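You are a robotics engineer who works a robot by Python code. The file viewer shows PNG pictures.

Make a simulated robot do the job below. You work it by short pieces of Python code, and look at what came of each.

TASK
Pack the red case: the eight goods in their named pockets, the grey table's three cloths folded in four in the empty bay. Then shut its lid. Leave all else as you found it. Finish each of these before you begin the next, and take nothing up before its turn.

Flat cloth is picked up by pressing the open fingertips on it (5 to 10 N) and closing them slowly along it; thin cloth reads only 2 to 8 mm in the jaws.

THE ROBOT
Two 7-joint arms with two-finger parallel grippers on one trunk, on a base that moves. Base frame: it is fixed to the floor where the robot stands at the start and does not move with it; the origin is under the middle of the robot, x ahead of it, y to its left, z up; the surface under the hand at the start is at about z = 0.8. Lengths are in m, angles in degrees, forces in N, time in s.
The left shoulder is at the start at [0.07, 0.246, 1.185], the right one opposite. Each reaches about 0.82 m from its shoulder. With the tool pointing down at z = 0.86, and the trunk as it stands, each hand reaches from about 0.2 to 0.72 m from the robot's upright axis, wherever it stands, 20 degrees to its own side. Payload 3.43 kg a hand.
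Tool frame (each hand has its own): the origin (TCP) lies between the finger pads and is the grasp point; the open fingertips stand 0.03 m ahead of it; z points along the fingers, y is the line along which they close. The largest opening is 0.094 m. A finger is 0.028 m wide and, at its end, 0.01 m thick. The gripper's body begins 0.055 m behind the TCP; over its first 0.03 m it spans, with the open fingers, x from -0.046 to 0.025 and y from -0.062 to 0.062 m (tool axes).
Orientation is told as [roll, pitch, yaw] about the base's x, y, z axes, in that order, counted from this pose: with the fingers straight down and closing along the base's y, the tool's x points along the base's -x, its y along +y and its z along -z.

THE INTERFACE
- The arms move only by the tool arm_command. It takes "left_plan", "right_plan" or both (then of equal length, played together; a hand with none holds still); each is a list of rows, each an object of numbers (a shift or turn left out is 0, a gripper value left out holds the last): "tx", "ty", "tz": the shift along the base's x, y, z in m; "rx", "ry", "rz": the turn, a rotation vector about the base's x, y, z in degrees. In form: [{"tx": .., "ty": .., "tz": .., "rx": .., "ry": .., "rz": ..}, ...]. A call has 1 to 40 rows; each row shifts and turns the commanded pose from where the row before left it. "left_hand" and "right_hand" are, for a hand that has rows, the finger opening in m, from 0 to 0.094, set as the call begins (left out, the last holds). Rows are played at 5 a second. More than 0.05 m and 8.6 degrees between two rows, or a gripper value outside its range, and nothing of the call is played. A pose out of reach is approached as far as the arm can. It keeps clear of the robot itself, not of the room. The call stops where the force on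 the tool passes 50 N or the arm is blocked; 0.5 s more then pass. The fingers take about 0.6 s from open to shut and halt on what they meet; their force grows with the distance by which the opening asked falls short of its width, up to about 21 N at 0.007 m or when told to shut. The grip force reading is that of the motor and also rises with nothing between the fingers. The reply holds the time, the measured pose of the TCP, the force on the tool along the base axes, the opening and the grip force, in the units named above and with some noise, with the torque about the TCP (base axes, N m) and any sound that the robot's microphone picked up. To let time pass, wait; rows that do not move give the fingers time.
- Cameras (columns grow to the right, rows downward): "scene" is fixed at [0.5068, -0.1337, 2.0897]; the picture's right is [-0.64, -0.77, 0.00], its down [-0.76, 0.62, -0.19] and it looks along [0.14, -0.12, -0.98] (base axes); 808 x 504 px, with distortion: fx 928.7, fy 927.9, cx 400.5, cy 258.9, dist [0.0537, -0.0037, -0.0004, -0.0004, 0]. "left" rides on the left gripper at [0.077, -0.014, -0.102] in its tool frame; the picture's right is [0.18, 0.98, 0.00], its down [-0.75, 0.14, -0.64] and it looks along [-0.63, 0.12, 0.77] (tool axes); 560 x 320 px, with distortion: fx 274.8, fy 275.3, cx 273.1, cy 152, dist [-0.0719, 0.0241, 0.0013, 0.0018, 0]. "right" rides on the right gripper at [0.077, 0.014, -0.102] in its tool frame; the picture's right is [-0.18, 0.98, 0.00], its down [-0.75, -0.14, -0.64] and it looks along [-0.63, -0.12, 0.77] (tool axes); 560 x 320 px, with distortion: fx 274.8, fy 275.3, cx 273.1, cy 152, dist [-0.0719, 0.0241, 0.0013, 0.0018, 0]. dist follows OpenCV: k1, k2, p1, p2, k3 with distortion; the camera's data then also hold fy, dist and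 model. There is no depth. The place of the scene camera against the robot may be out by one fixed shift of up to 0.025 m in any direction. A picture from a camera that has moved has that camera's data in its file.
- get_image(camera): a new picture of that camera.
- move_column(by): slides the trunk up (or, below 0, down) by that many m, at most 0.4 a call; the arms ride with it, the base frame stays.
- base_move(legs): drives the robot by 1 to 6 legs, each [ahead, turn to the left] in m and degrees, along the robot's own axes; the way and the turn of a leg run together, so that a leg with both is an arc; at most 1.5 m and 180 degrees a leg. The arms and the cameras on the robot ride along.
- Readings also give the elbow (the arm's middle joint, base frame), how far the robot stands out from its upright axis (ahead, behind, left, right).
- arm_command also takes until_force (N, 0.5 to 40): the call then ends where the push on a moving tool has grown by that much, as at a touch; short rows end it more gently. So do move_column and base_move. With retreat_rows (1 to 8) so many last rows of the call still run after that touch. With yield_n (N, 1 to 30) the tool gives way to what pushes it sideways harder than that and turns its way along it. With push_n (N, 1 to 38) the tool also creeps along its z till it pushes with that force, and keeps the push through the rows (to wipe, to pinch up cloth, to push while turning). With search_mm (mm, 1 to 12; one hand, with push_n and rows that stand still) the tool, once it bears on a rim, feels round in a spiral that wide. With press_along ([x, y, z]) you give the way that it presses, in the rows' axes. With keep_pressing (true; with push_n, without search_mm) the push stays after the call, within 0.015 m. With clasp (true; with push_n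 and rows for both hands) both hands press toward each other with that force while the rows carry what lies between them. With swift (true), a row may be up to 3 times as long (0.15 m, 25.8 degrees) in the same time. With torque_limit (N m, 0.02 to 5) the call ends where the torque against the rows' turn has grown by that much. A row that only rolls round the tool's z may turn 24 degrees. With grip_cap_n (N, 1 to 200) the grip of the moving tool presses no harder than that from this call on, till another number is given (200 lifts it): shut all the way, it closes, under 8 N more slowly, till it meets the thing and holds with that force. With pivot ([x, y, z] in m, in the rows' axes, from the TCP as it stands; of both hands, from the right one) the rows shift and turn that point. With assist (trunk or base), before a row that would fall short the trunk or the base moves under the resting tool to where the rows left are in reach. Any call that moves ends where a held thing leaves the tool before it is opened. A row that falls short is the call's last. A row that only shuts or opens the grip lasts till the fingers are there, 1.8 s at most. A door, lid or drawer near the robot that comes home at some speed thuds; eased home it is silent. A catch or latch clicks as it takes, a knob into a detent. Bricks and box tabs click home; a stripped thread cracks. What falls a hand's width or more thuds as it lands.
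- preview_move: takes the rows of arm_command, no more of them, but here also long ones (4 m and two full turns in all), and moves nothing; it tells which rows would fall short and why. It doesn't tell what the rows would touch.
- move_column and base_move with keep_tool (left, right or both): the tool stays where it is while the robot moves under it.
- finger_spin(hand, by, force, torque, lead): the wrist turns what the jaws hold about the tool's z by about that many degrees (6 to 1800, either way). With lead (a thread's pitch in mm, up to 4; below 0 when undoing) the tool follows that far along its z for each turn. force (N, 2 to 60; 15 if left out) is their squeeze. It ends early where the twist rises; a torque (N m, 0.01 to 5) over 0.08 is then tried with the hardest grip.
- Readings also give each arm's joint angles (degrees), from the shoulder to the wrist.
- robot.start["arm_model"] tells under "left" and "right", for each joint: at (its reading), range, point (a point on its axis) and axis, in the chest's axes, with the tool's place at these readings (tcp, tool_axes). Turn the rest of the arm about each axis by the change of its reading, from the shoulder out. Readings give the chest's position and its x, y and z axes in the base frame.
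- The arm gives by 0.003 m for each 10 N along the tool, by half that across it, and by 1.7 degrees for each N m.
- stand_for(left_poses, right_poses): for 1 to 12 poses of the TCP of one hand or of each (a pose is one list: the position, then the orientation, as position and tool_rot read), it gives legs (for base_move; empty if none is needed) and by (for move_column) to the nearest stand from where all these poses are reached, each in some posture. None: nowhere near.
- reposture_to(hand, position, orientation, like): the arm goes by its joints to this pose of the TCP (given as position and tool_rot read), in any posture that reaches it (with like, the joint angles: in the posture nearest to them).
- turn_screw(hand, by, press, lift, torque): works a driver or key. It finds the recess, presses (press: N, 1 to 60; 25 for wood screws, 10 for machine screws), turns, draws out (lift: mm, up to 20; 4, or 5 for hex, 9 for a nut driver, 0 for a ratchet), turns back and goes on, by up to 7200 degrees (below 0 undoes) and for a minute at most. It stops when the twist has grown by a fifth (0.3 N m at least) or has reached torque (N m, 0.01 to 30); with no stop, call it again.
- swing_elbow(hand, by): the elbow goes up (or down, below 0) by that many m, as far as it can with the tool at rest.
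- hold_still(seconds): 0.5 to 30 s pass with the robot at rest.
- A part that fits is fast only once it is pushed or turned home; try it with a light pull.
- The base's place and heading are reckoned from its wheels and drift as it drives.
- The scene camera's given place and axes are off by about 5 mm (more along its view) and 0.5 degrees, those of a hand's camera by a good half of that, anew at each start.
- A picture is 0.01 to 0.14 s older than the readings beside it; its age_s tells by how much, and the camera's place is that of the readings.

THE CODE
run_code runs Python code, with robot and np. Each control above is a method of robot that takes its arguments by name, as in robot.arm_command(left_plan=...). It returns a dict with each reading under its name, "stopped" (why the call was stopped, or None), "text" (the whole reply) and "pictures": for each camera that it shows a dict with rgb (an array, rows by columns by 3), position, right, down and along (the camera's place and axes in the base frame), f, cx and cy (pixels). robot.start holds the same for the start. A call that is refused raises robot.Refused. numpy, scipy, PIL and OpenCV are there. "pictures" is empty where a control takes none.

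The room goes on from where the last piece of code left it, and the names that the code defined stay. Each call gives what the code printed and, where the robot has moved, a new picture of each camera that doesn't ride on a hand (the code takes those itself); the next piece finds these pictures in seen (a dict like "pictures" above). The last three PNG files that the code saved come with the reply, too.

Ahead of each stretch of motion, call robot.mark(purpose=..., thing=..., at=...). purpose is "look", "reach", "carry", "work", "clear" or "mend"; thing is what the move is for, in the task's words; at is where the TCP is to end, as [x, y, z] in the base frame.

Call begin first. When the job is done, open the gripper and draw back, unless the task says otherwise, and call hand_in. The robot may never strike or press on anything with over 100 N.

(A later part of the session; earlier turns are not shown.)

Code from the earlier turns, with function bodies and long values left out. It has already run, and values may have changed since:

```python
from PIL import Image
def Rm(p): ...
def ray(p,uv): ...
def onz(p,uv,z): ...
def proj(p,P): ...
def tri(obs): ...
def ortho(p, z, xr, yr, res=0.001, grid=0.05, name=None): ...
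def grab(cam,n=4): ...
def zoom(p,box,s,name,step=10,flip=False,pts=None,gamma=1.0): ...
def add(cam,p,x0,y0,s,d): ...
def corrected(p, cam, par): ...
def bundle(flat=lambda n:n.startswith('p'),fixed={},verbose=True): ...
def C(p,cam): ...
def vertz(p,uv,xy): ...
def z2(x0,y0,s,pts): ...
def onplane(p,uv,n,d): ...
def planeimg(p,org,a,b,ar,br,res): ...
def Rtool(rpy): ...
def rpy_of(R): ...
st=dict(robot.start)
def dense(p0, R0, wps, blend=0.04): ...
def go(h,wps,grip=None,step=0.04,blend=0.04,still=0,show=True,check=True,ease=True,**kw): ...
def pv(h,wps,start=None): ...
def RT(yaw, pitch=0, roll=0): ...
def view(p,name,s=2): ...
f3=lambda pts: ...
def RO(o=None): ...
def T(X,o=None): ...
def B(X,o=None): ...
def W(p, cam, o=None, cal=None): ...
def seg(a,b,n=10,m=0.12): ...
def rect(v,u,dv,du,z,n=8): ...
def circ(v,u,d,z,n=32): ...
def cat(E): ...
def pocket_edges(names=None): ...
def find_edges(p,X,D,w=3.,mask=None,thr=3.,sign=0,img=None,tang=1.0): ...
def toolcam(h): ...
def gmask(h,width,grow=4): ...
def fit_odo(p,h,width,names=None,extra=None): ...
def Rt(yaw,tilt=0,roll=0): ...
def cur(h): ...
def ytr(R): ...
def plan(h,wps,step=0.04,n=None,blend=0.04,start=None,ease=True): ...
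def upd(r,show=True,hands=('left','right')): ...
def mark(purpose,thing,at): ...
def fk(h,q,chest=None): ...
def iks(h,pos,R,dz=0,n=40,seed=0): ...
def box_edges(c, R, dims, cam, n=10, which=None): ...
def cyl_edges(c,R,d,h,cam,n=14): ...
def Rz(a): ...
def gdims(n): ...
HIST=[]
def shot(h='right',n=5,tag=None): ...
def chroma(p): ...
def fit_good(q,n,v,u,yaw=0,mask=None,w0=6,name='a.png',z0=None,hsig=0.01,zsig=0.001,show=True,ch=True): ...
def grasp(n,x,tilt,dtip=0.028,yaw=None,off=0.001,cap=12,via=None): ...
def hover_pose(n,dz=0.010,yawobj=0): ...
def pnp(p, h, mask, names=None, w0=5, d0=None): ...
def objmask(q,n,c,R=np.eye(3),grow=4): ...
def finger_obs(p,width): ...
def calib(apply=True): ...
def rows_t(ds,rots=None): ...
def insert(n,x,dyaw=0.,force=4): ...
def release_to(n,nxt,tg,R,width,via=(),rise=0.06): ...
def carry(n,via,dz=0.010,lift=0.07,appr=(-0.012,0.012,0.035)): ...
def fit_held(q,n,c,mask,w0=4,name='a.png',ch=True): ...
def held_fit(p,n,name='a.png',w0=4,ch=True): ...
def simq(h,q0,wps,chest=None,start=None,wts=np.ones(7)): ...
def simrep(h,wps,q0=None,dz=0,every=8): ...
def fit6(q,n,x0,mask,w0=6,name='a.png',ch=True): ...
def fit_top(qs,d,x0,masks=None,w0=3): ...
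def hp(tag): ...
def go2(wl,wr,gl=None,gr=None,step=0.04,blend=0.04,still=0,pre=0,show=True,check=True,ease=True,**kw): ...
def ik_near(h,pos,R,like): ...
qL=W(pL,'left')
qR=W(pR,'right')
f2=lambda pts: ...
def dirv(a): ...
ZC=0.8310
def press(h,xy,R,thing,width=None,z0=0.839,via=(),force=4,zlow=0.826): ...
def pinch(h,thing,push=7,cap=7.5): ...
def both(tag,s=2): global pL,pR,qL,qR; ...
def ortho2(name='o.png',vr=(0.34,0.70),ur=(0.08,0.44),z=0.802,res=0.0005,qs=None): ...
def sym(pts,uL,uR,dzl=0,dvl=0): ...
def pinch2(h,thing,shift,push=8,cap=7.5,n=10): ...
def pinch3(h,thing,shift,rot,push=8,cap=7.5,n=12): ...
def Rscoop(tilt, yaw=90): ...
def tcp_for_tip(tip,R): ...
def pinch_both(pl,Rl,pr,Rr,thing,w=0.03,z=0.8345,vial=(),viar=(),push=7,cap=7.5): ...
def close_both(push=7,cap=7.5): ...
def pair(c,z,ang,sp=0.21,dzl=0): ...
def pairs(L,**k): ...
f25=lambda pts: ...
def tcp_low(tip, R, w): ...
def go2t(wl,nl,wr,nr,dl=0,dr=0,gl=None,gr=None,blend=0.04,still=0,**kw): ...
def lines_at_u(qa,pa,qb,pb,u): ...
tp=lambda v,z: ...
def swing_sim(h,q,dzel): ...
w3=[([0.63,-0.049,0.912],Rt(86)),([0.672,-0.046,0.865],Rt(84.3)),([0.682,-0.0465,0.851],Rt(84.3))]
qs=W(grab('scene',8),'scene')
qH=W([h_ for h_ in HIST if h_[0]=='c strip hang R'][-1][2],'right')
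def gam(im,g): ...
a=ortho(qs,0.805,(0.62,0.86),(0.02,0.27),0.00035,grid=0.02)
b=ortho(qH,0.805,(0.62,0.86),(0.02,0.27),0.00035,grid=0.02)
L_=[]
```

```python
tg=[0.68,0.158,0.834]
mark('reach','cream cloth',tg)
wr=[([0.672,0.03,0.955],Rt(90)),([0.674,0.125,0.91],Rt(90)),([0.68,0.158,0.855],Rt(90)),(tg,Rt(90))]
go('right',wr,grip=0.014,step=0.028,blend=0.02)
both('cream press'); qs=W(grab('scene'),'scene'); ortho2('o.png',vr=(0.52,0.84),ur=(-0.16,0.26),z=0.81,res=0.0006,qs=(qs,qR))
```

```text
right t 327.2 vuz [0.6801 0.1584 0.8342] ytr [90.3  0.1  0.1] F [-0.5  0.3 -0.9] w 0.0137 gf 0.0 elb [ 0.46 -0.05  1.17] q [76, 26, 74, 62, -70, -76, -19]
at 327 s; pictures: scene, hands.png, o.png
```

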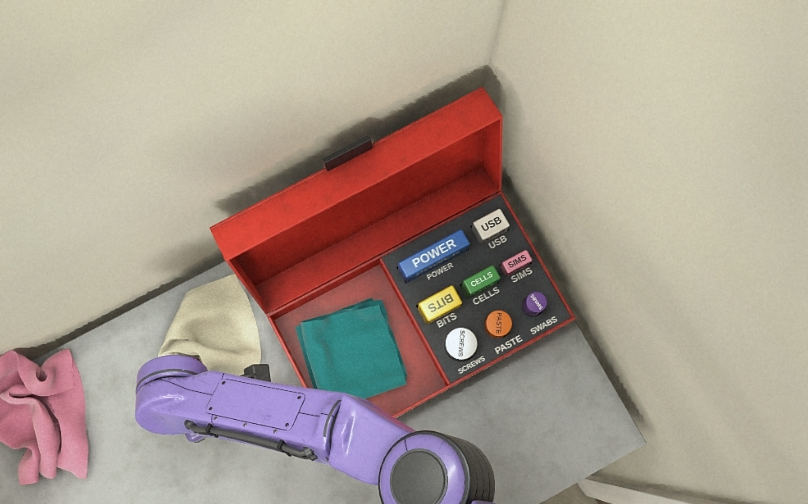

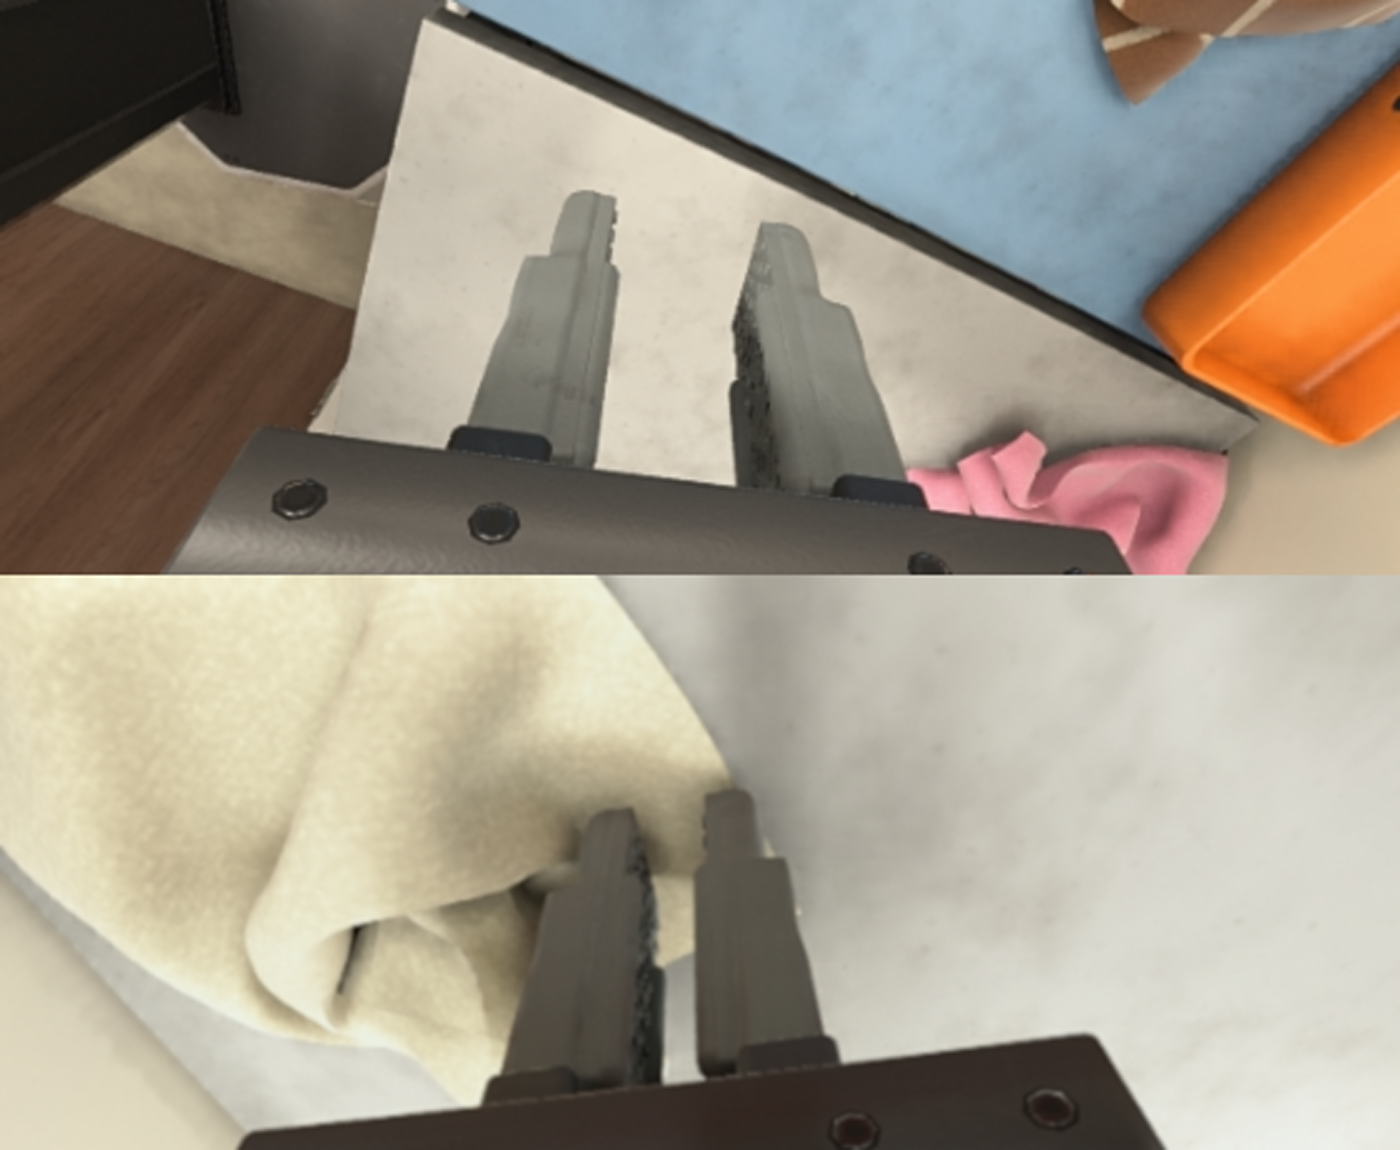

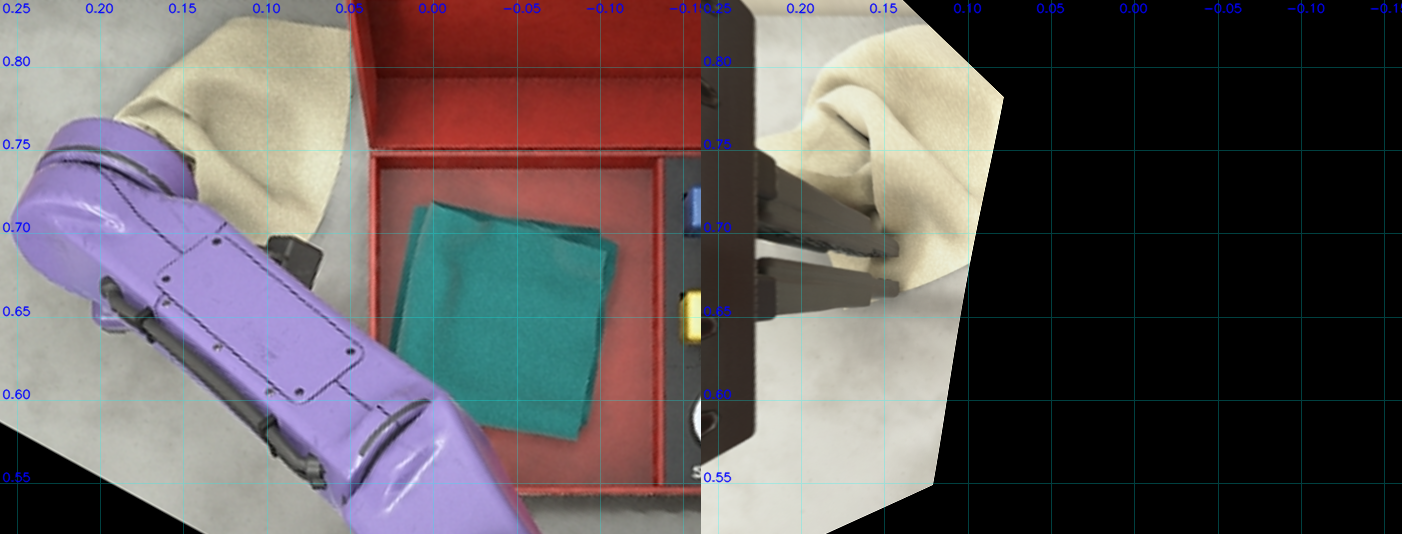

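```python
z=cur('right')[0][2]
wr=[([0.61,0.178,z],Rt(112)),([0.53,0.195,z],Rt(133)),([0.44,0.205,z],Rt(148))]
mark('carry','cream cloth',wr[-1][0])
rows=[dict(tx=0.)]*3+plan('right',wr,0.018)
for r_ in rows: r_['tz']=0.
print(len(rows),robot.preview_move(right_plan=rows)['text'])
upd(robot.arm_command(right_plan=rows,push_n=5),hands=('right',))
both('cream slid')
```

```text
24 every row is in reach
right t 332.6 vuz [0.4403 0.2055 0.8318] ytr [147.8  -0.   -0.4] F [0.5 0.2 5.2] w 0.0141 gf 0.1 elb [ 0.46 -0.08  1.2 ] q [83, 31, 58, 112, -92, -71, -28]
at 333 s; pictures: scene, hands.png
```

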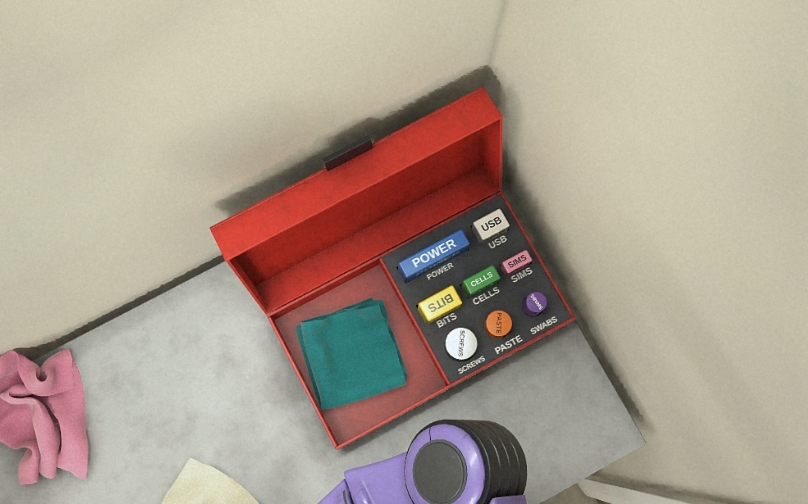

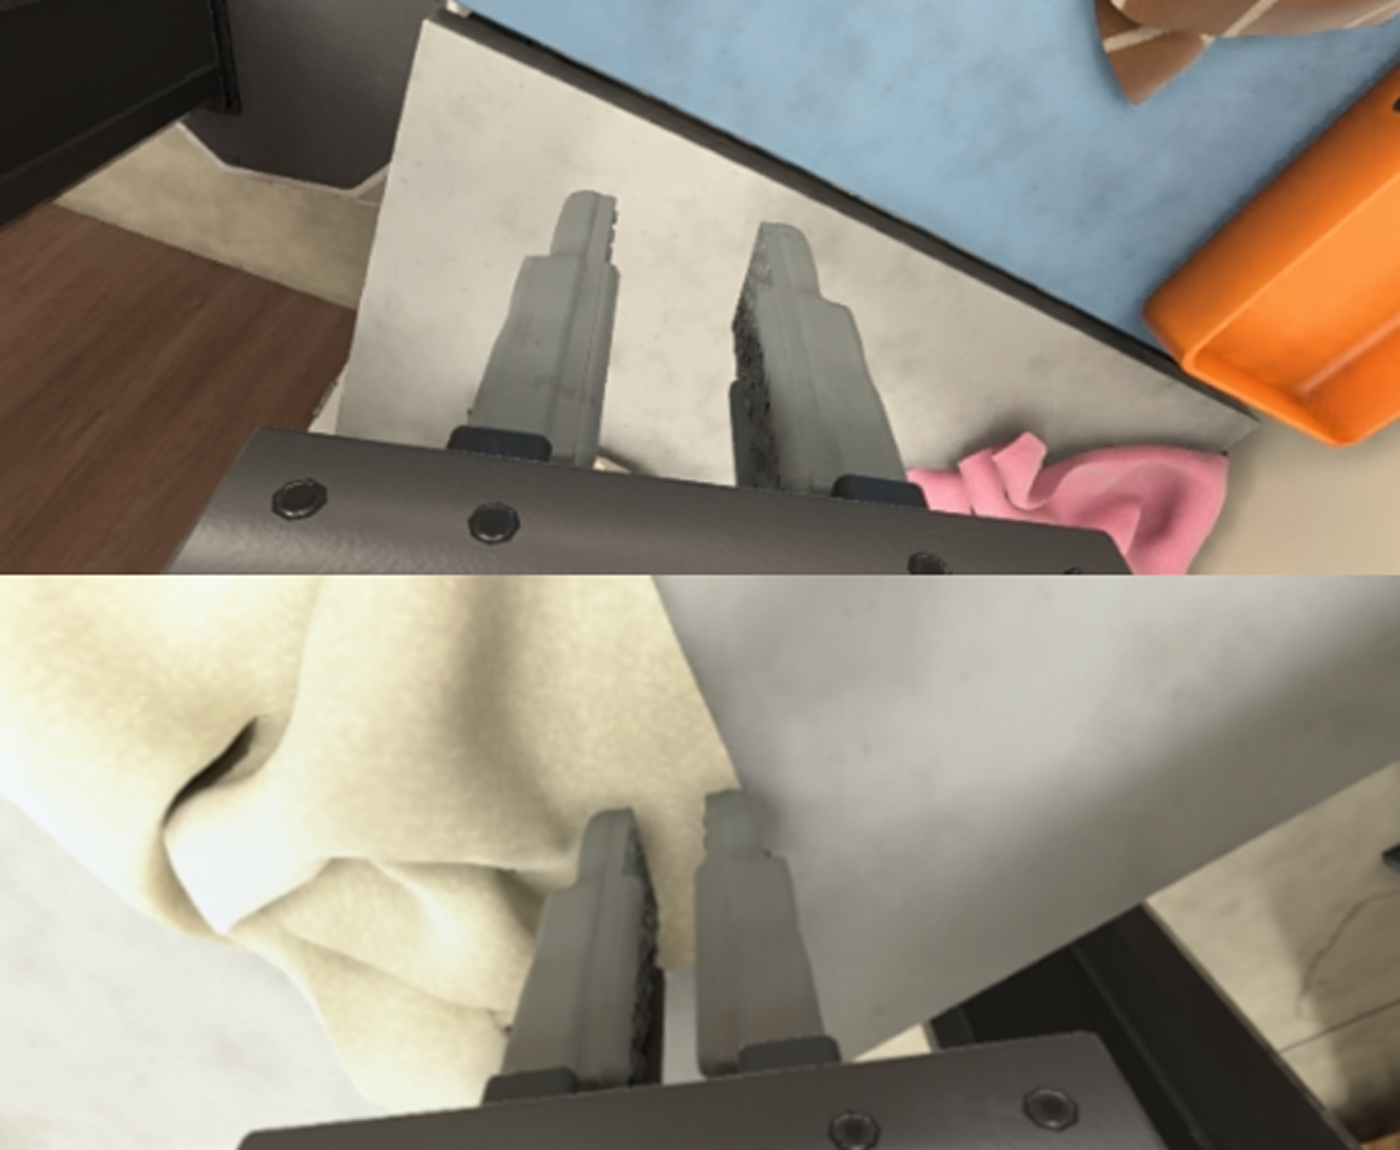

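```python
qs=W(grab('scene',8),'scene'); ortho2('o.png',vr=(0.38,0.70),ur=(0.10,0.36),z=0.803,res=0.0004,qs=(qs,qR))
print(onz(qs,[189,458.5],0.803))
```

```text
[0.6276 0.2153 0.803 ]
at 333 s; pictures: o.png
```

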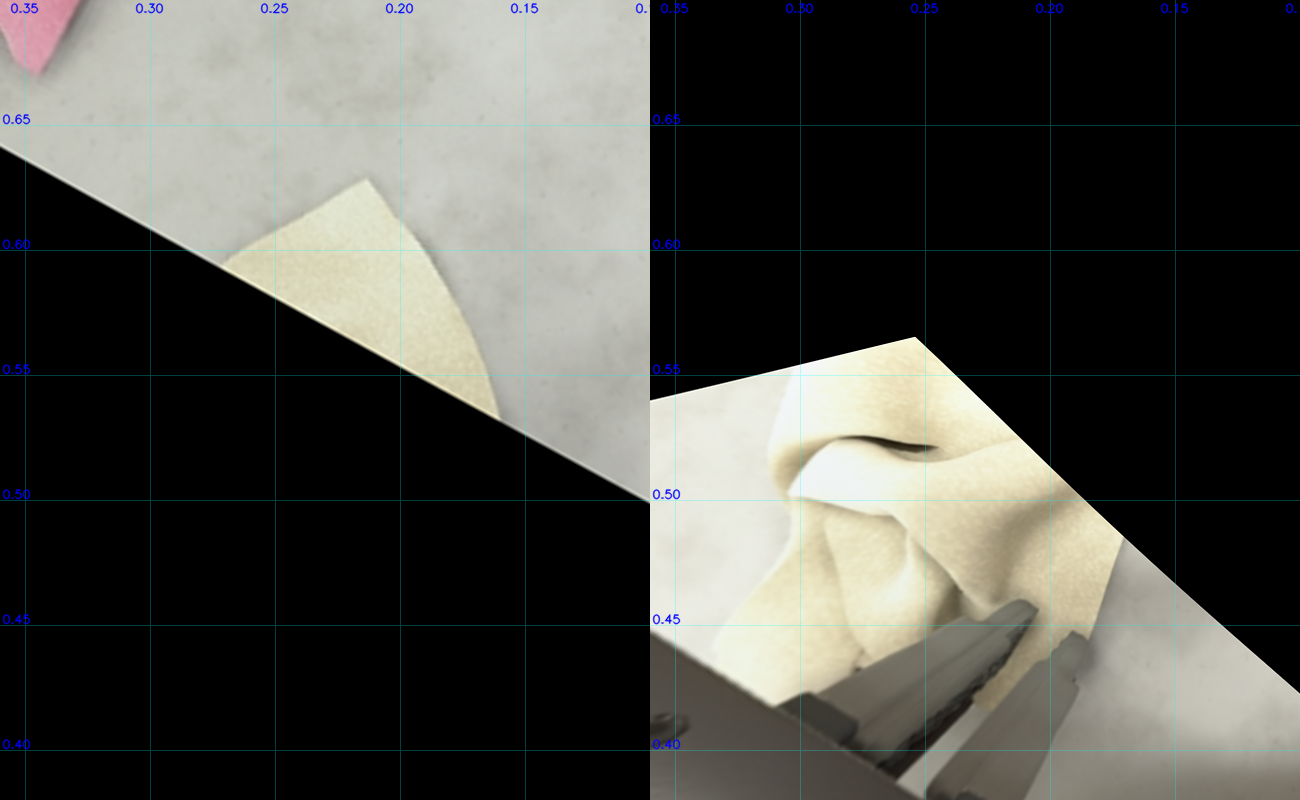

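```python
def corner_tcp(c,ang,sgn,w=0.03,ins=0.016,tail=0.005):
    # c corner, ang direction of held edge (left hand -> right hand), body on its left; sgn=+1 for left-hand corner, -1 for right-hand
    d=np.array([np.cos(np.radians(ang)),np.sin(np.radians(ang))]); n=np.array([-d[1],d[0]])
    return np.array(c[:2])+sgn*ins*d+(w/2+tail)*n
pa=corner_tcp((0.408,0.197),-18,1); pb=corner_tcp((0.628,0.213),38,-1); print(pa,pb)
wr=[([0.44,0.2055,0.865],Rt(148)),([0.50,0.21,0.895],Rt(172)),([pb[0],pb[1],0.885],Rt(218))]
wl=[([0.42,0.36,0.96],Rt(-48)),([0.415,0.25,0.92],Rt(-25)),([pa[0],pa[1],0.885],Rt(-18))]
simrep('left',wl,every=20); simrep('right',wr,every=20)
mark('reach','cream cloth',wr[-1][0])
go('right',[([0.4403,0.2055,0.845],None)],step=0.013,ease=False,show=False)
go2t(wl,18,wr,14,gl=0.03,gr=0.03,blend=0.025)
both('cream corners'); ortho2('o.png',vr=(0.37,0.66),ur=(0.12,0.36),z=0.803,res=0.0004)
```

```text
[0.4294 0.2111] [0.6031 0.2189]
[110.  52.  55. 118. -65. -80.  -2.] [0.23 0.72 1.3 ]
[109.  36.  56. 121. -67. -74.  31.] [0.29 0.67 1.31]
[106.  18.  57. 116. -68. -69.  60.] [0.34 0.59 1.31]
[101.   0.  57. 103. -67. -65.  81.] [0.37 0.51 1.28]
[ 98.  -5.  56.  96. -67. -65.  84.] [0.37 0.49 1.27]
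min elbow u [0.375 0.485 1.266]
[ 83.  31.  58. 112. -92. -71. -28.] [ 0.46 -0.08  1.2 ]
[ 89.  34.  63. 111. -80. -76. -52.] [ 0.46 -0.09  1.23]
[ 87.  33.  67. 101. -75. -78. -83.] [ 0.47 -0.09  1.22]
[  84.   29.   71.   89.  -72.  -80. -115.] [ 0.47 -0.07  1.21]
[  83.   28.   72.   84.  -72.  -81. -124.] [ 0.47 -0.06  1.2 ]
min elbow u [ 0.464 -0.092  1.227]
left t 337.4 vuz [0.4292 0.2111 0.8852] ytr [-18.3  -0.2   0.1] F [-0.3  0.6  0.4] w 0.0296 gf 0.0 elb [0.38 0.48 1.27] q [98, -6, 56, 95, -67, -64, 84]
right t 337.4 vuz [0.6028 0.2188 0.8846] ytr [-142.2    0.2   -0.2] F [-0.8 -0.5 -1.5] w 0.03 gf 0.1 elb [ 0.47 -0.06  1.2 ] q [82, 28, 72, 84, -71, -81, -125]
at 337 s; pictures: scene, hands.png, o.png
```

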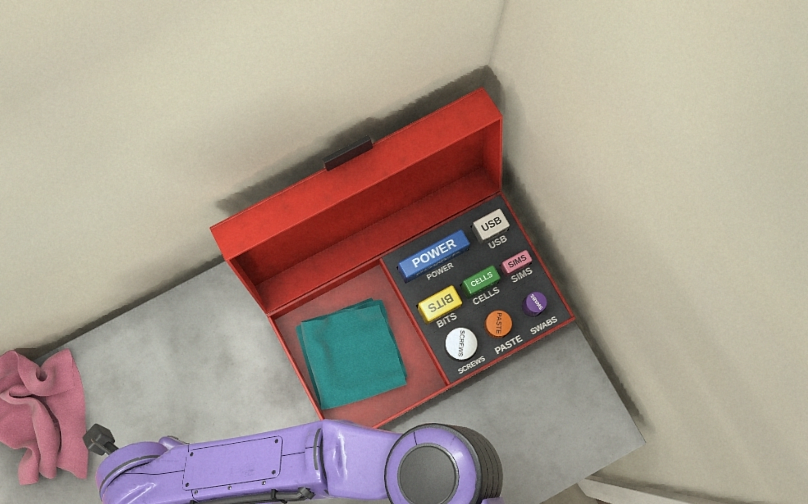

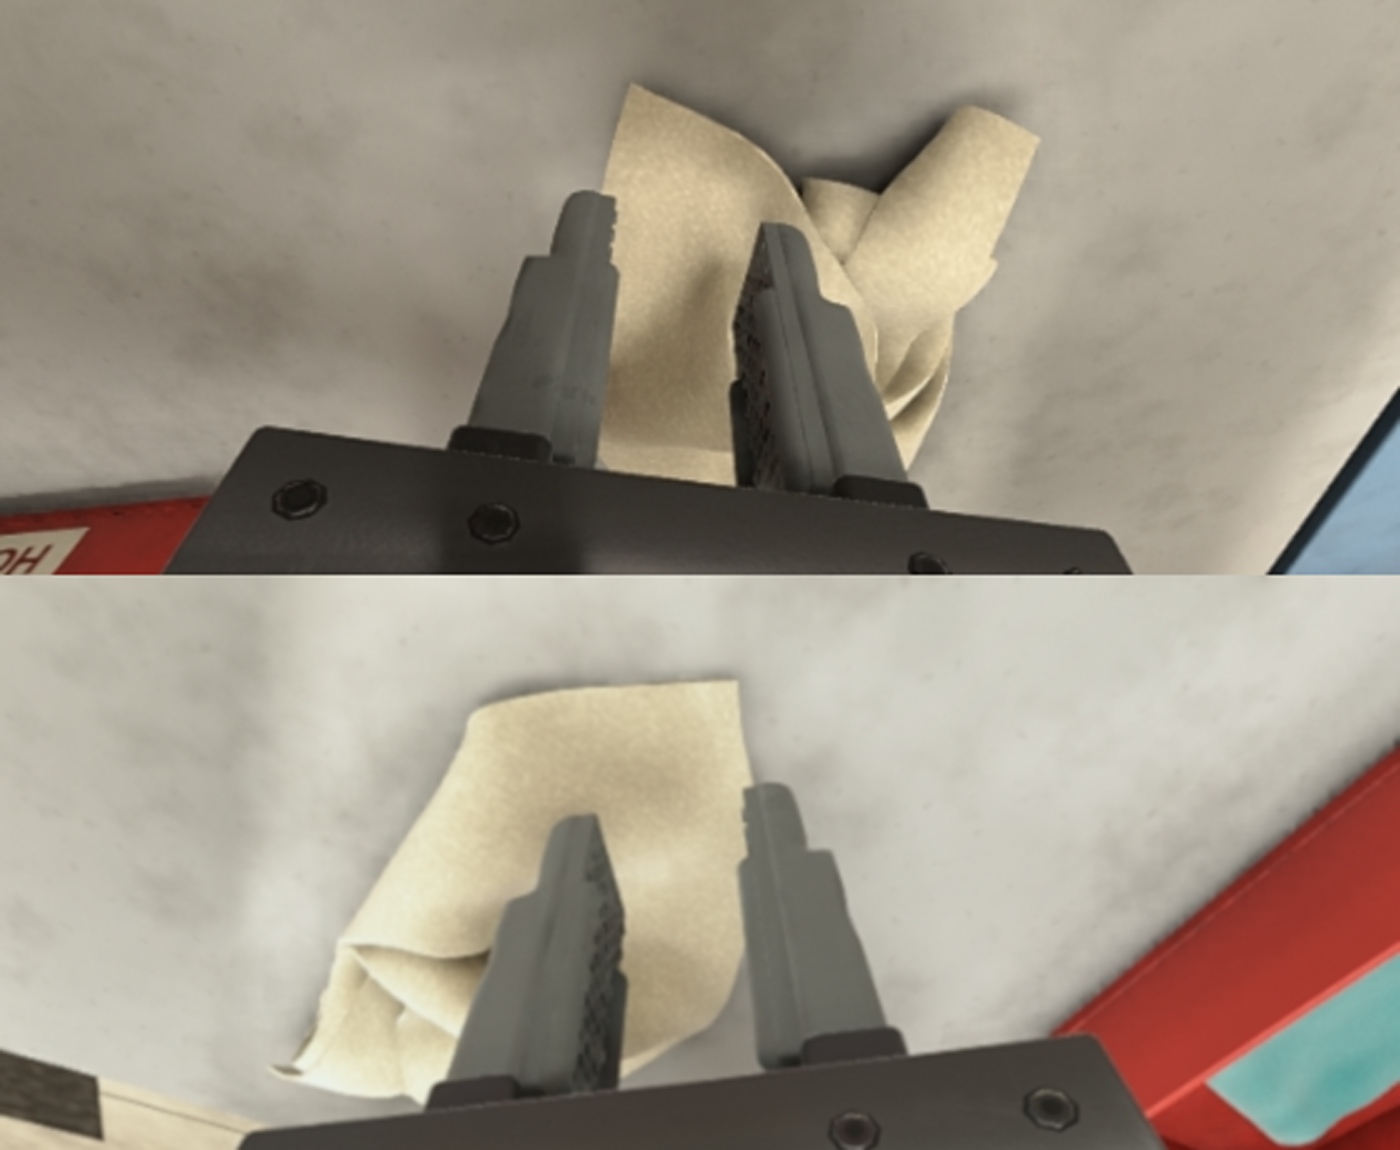

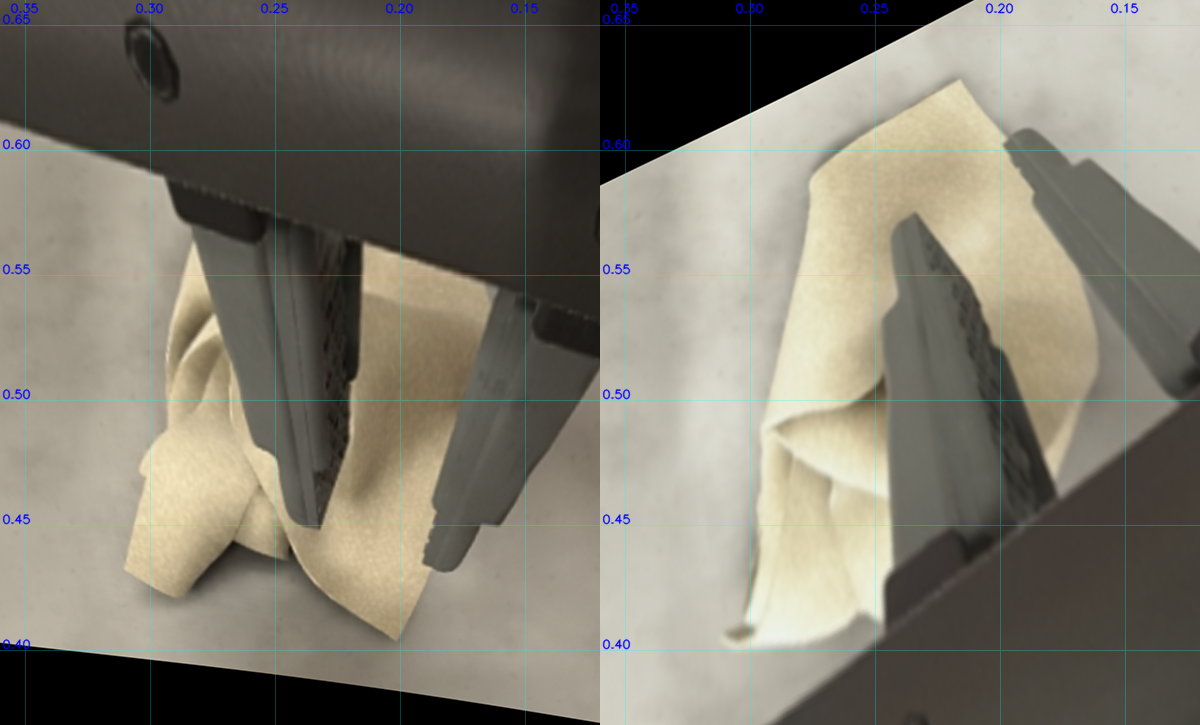

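```python
pa=corner_tcp((0.4045,0.201),-27,1,w=0.027); pb=corner_tcp((0.628,0.2155),37,-1,w=0.027); print(pa,pb)
pinch_both(pa,Rt(-27),pb,Rt(217),'cream cloth',w=0.027,z=0.8335)
both('cream pressed'); Image.open('hands.png').save('h0.png')
z_=[dict(tx=0.)]
upd(robot.arm_command(left_plan=z_*8,right_plan=z_*8,left_hand=0.0,right_hand=0.0,push_n=7,grip_cap_n=7.5))
mark('carry','cream cloth',[pb[0],pb[1],0.87])
go2([([pa[0],pa[1],0.868],Rt(-22))],[([pb[0],pb[1],0.868],Rt(210))],gl=0.0,gr=0.0,step=0.015,grip_cap_n=200)
both('cream lift')
```

```text
[0.4272 0.2102] [0.6041 0.2206]
left t 338.9 vuz [0.4275 0.2098 0.8335] ytr [-26.9  -0.1   0.1] F [-0.2  0.4  0.4] w 0.0266 gf 0.1 elb [0.38 0.47 1.23] q [90, -8, 52, 90, -73, -61, 75]
right t 338.9 vuz [0.6043 0.2209 0.8337] ytr [-142.8    0.1    0.3] F [-0.5  0.2 -0.9] w 0.0266 gf 0.1 elb [ 0.47 -0.04  1.18] q [78, 24, 70, 77, -76, -75, -128]
left t 339.8 vuz [0.4272 0.2096 0.8312] ytr [-26.8   0.3   0.3] F [0.3 1.7 7.1] w 0.027 gf 1.0 elb [0.38 0.47 1.23] q [90, -8, 52, 89, -73, -61, 75]
right t 339.8 vuz [0.604  0.2211 0.8312] ytr [-142.8   -0.2    0.2] F [-1.  -2.4  9. ] w 0.0266 gf 0.0 elb [ 0.47 -0.04  1.17] q [77, 24, 70, 77, -76, -74, -128]
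left t 346.4 vuz [0.4274 0.2098 0.8313] ytr [-26.8   0.2   0.1] F [0.7 1.4 6.8] w 0.0 gf 2.9 elb [0.38 0.47 1.23] q [90, -8, 52, 89, -73, -61, 75]
right t 346.4 vuz [0.6037 0.2218 0.8312] ytr [-142.7   -0.3    0.3] F [-2.4 -0.5  7.6] w 0.003 gf 9.1 elb [ 0.47 -0.04  1.18] q [78, 24, 70, 77, -76, -74, -128]
left t 348.0 vuz [0.4273 0.2102 0.8651] ytr [-21.9  -0.2  -0.3] F [-0.5  0.  -0.3] w 0.0 gf 3.1 elb [0.38 0.48 1.25] q [95, -6, 54, 94, -69, -63, 80]
right t 348.0 vuz [0.6046 0.2198 0.8641] ytr [-150.     0.3   -0. ] F [-1.2 -0.3 -1.2] w 0.0022 gf 20.9 elb [ 0.47 -0.05  1.2 ] q [83, 26, 69, 81, -71, -77, -119]
at 348 s; pictures: scene, h0.png, hands.png
```

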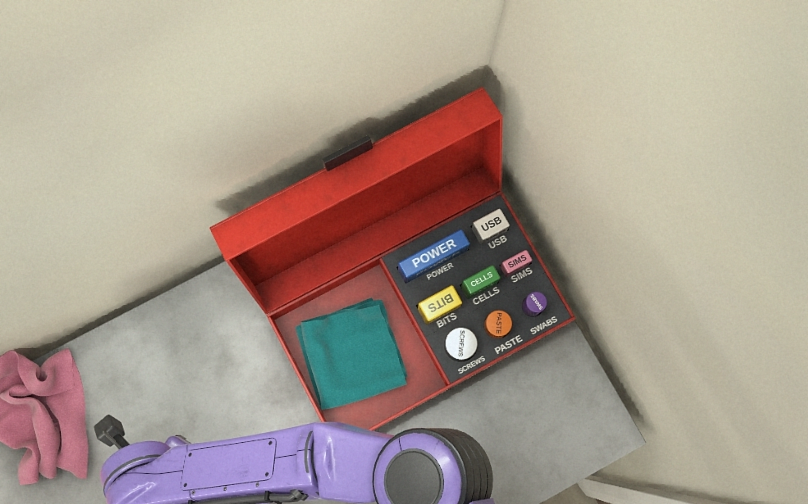

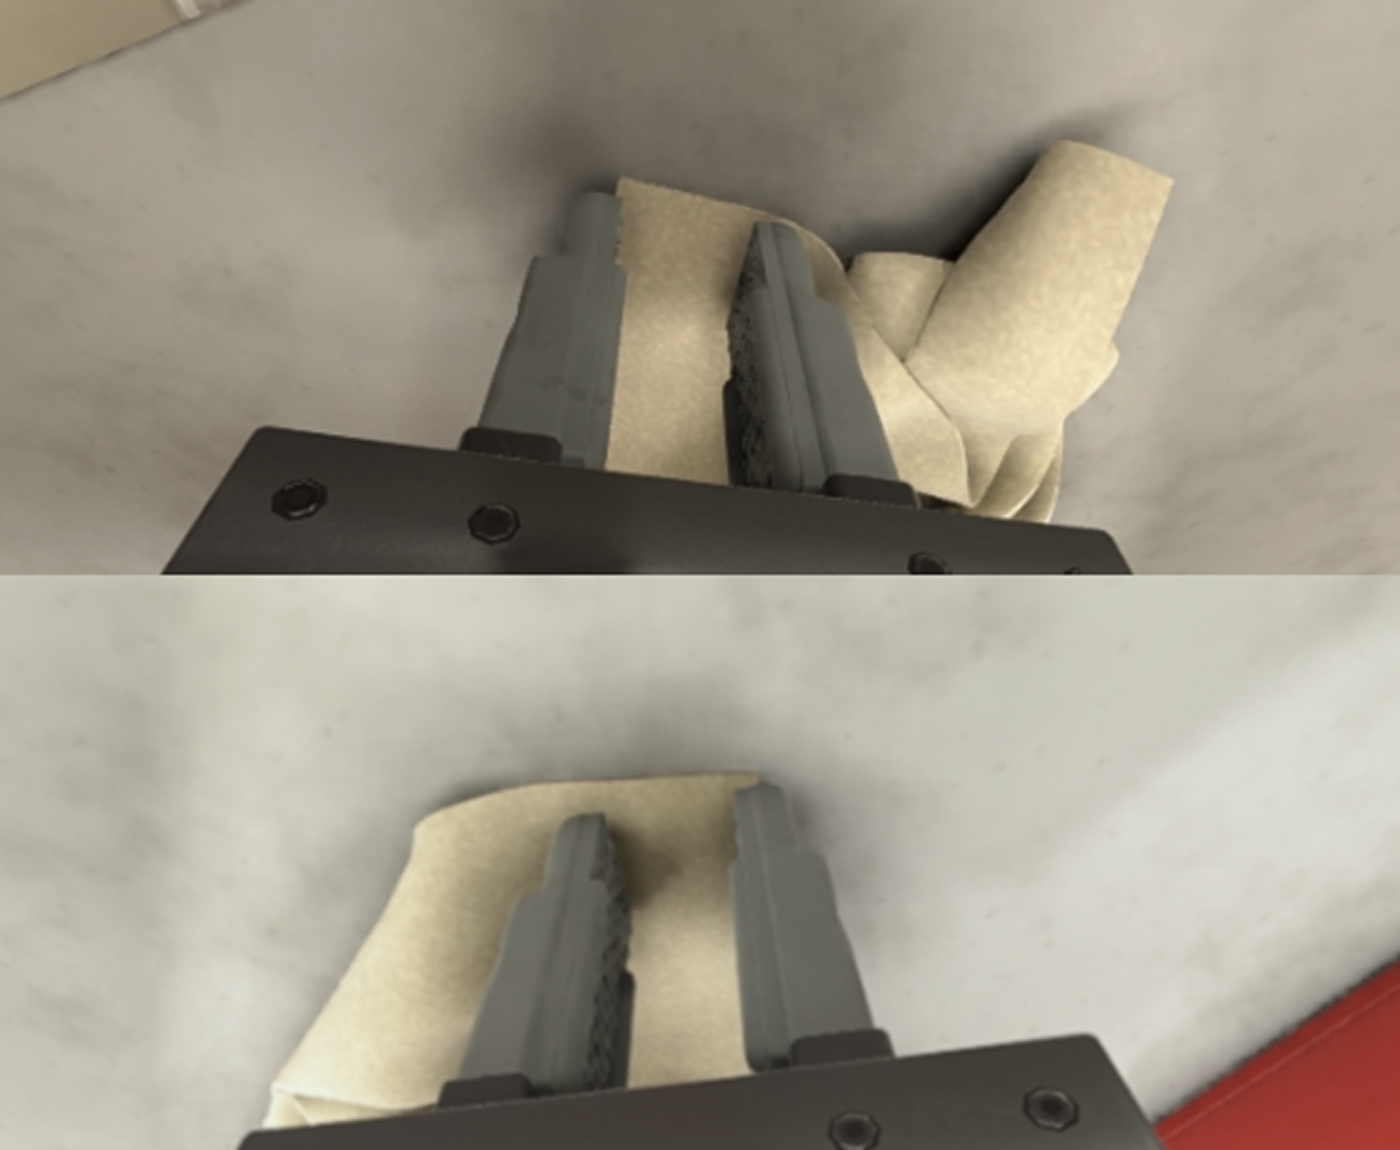

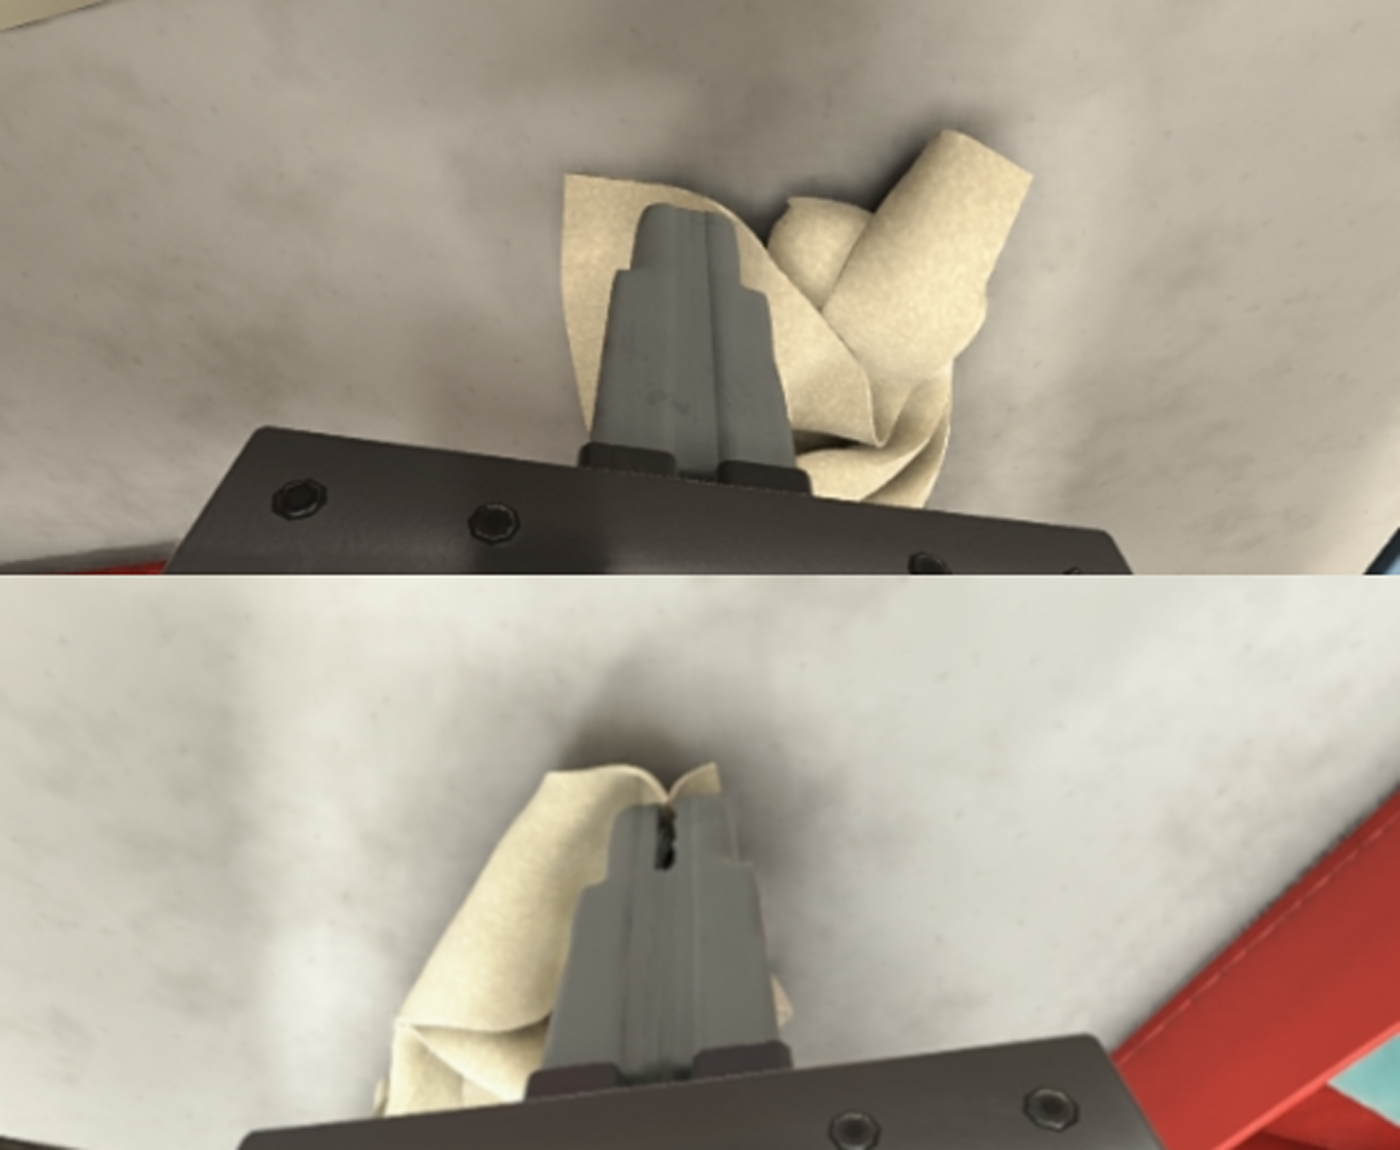

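```python
for z in(0.802,0.806): print(onz(qL,f25([[565,174],[562,230],[562,280],[570,350],[620,178],[660,183]]),z))
qP=W([h_ for h_ in HIST if h_[0]=='c cream pressed L'][-1][2],'left'); qC=W([h_ for h_ in HIST if h_[0]=='c cream corners L'][-1][2],'left')
print(onz(qP,f25([[619,178]]),0.802),onz(qC,f25([[631,84]]),0.803))
a=ortho(qL,0.803,(0.38,0.48),(0.15,0.26),0.0002,grid=0.01); b=ortho(qP,0.803,(0.38,0.48),(0.15,0.26),0.0002,grid=0.01)
Image.fromarray(np.hstack([a,b])).save('o.png')
```

```text
[[0.4145 0.1825 0.802 ]
 [0.4294 0.177  0.802 ]
 [0.4443 0.1723 0.802 ]
 [0.4684 0.1672 0.802 ]
 [0.4183 0.1959 0.802 ]
 [0.4217 0.2055 0.802 ]]
[[0.4129 0.1835 0.806 ]
 [0.4275 0.1782 0.806 ]
 [0.442  0.1736 0.806 ]
 [0.4656 0.1686 0.806 ]
 [0.4167 0.1966 0.806 ]
 [0.42   0.206  0.806 ]]
[[0.404  0.2034 0.802 ]] [[0.4042 0.2015 0.803 ]]
at 348 s; pictures: o.png
```

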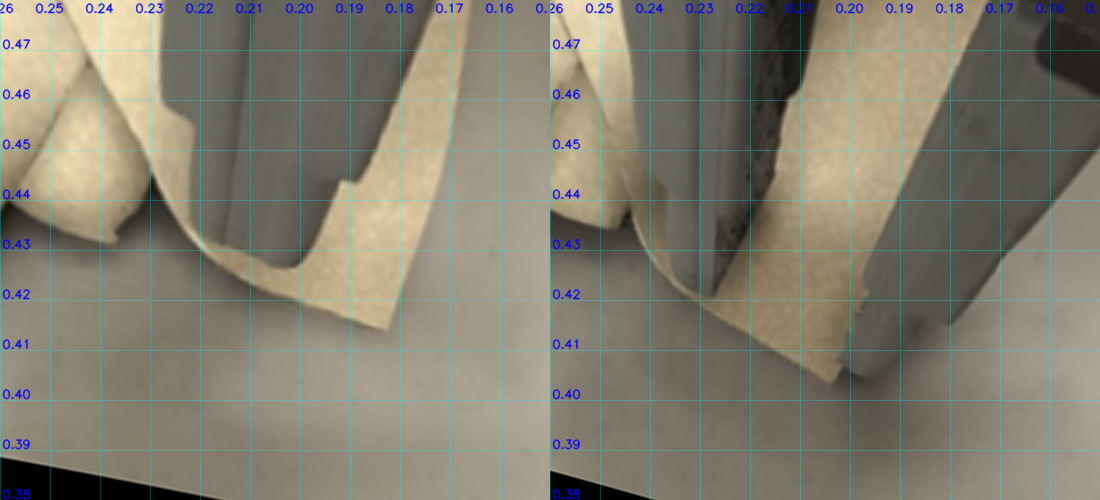

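```python
pa=corner_tcp((0.4145,0.1825),-19,1,w=0.027,tail=0.008); print(pa)
mark('mend','cream cloth',[pa[0],pa[1],ZC])
go('left',[([pa[0],pa[1],0.85],Rt(-19)),([pa[0],pa[1],0.8335],Rt(-19))],grip=0.027,step=0.012,blend=0.008)
upd(robot.arm_command(left_plan=z_*4,push_n=7),hands=('left',))
both('cream pressed2')
```

```text
[0.4366 0.1976]
left t 349.6 vuz [0.4364 0.1977 0.8341] ytr [-19.1  -0.3   0.1] F [ 0.3  0.6 -0.1] w 0.027 gf 0.1 elb [0.37 0.46 1.23] q [91, -11, 52, 86, -69, -61, 80]
left t 350.6 vuz [0.4367 0.1976 0.8315] ytr [-19.   -0.1   0.3] F [-1.2  1.3  7.4] w 0.027 gf 0.1 elb [0.38 0.45 1.23] q [90, -11, 52, 85, -69, -61, 80]
at 351 s; pictures: scene, hands.png
```

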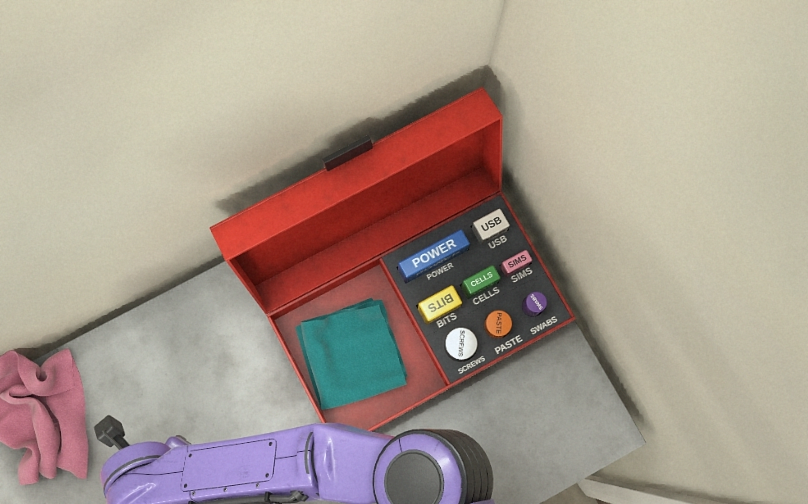

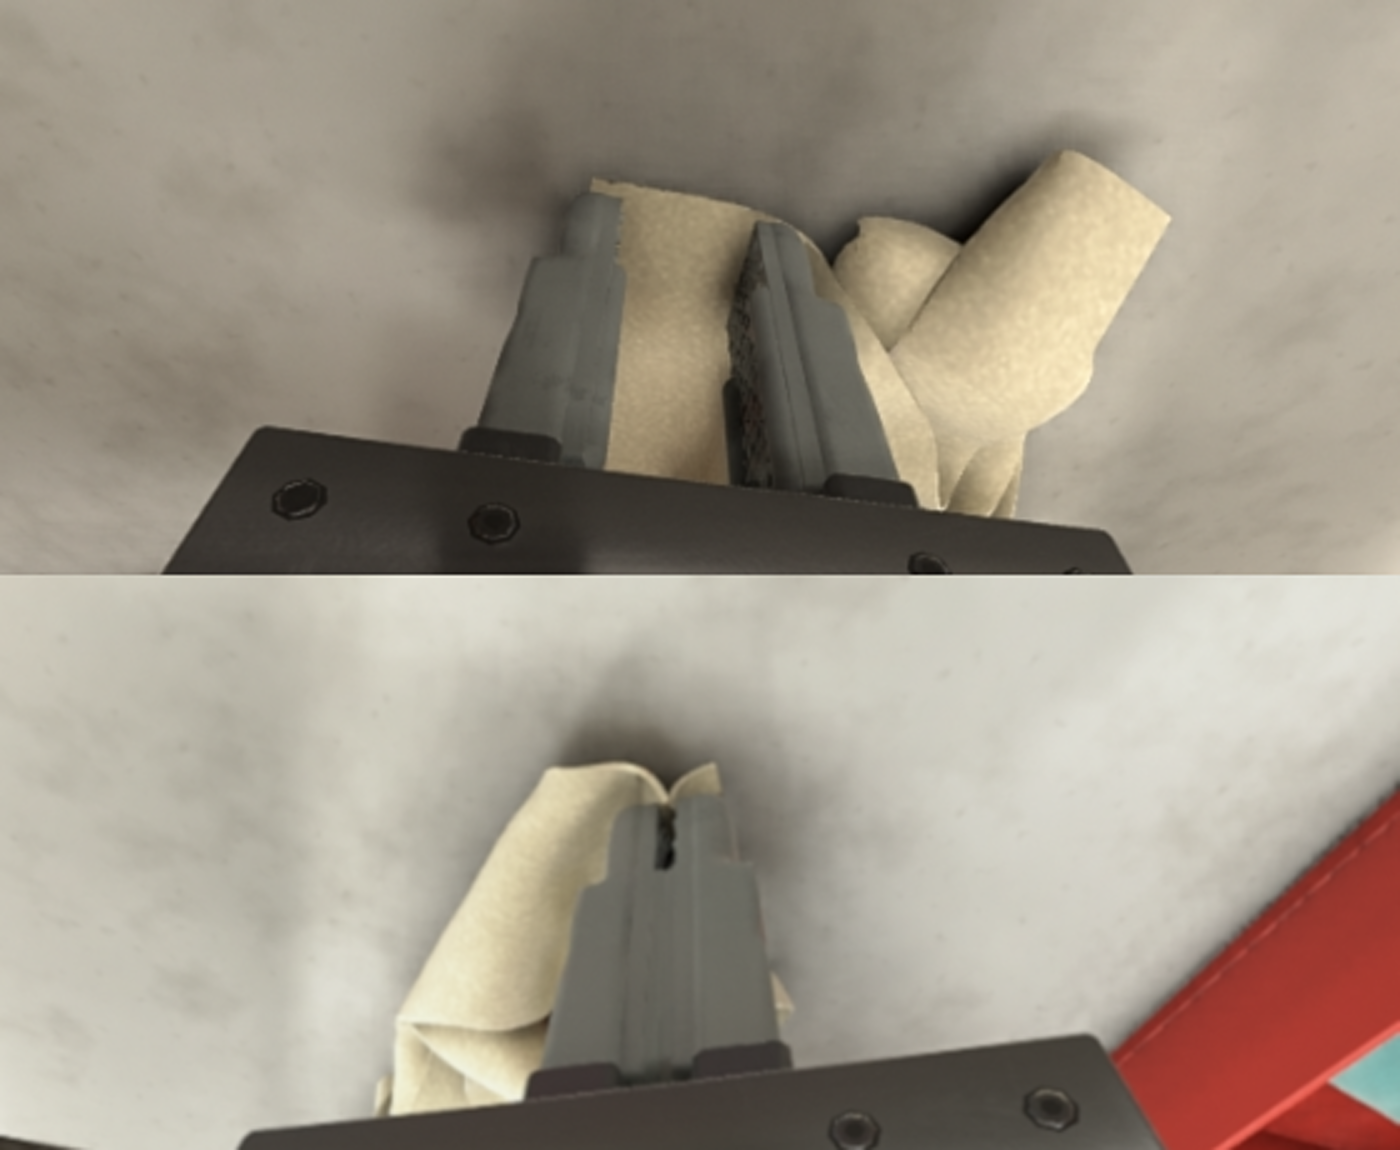

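```python
upd(robot.arm_command(left_plan=z_*8,left_hand=0.0,push_n=7,grip_cap_n=7.5),hands=('left',))
assert st['left_grip_width']>0.001
mark('carry','cream cloth',[0.595,0.21,0.93])
go2([([0.434,0.198,0.86],Rt(-17)),([0.42,0.197,0.925],Rt(-6))],[([0.604,0.219,0.885],Rt(205)),([0.60,0.212,0.925],Rt(192))],gl=0.0,step=0.02,grip_cap_n=200)
both('cream lift2')
```

```text
left t 354.0 vuz [0.4368 0.1981 0.8316] ytr [-19.1   0.3   0.1] F [1.6 0.9 6.1] w 0.0026 gf 6.0 elb [0.38 0.46 1.23] q [91, -11, 51, 86, -70, -60, 80]
left t 356.0 vuz [0.4191 0.1967 0.9221] ytr [-6.2 -0.1  0.1] F [ 0.6  0.1 -0.1] w 0.0026 gf 5.8 elb [0.37 0.47 1.3 ] q [105, -8, 57, 98, -60, -64, 97]
right t 356.0 vuz [0.6003 0.2115 0.9249] ytr [-167.8   -0.    -0.2] F [-1.1 -0.2 -1.1] w 0.0019 gf 20.6 elb [ 0.47 -0.07  1.24] q [91, 30, 68, 90, -66, -81, -98]
at 356 s; pictures: scene, hands.png
```

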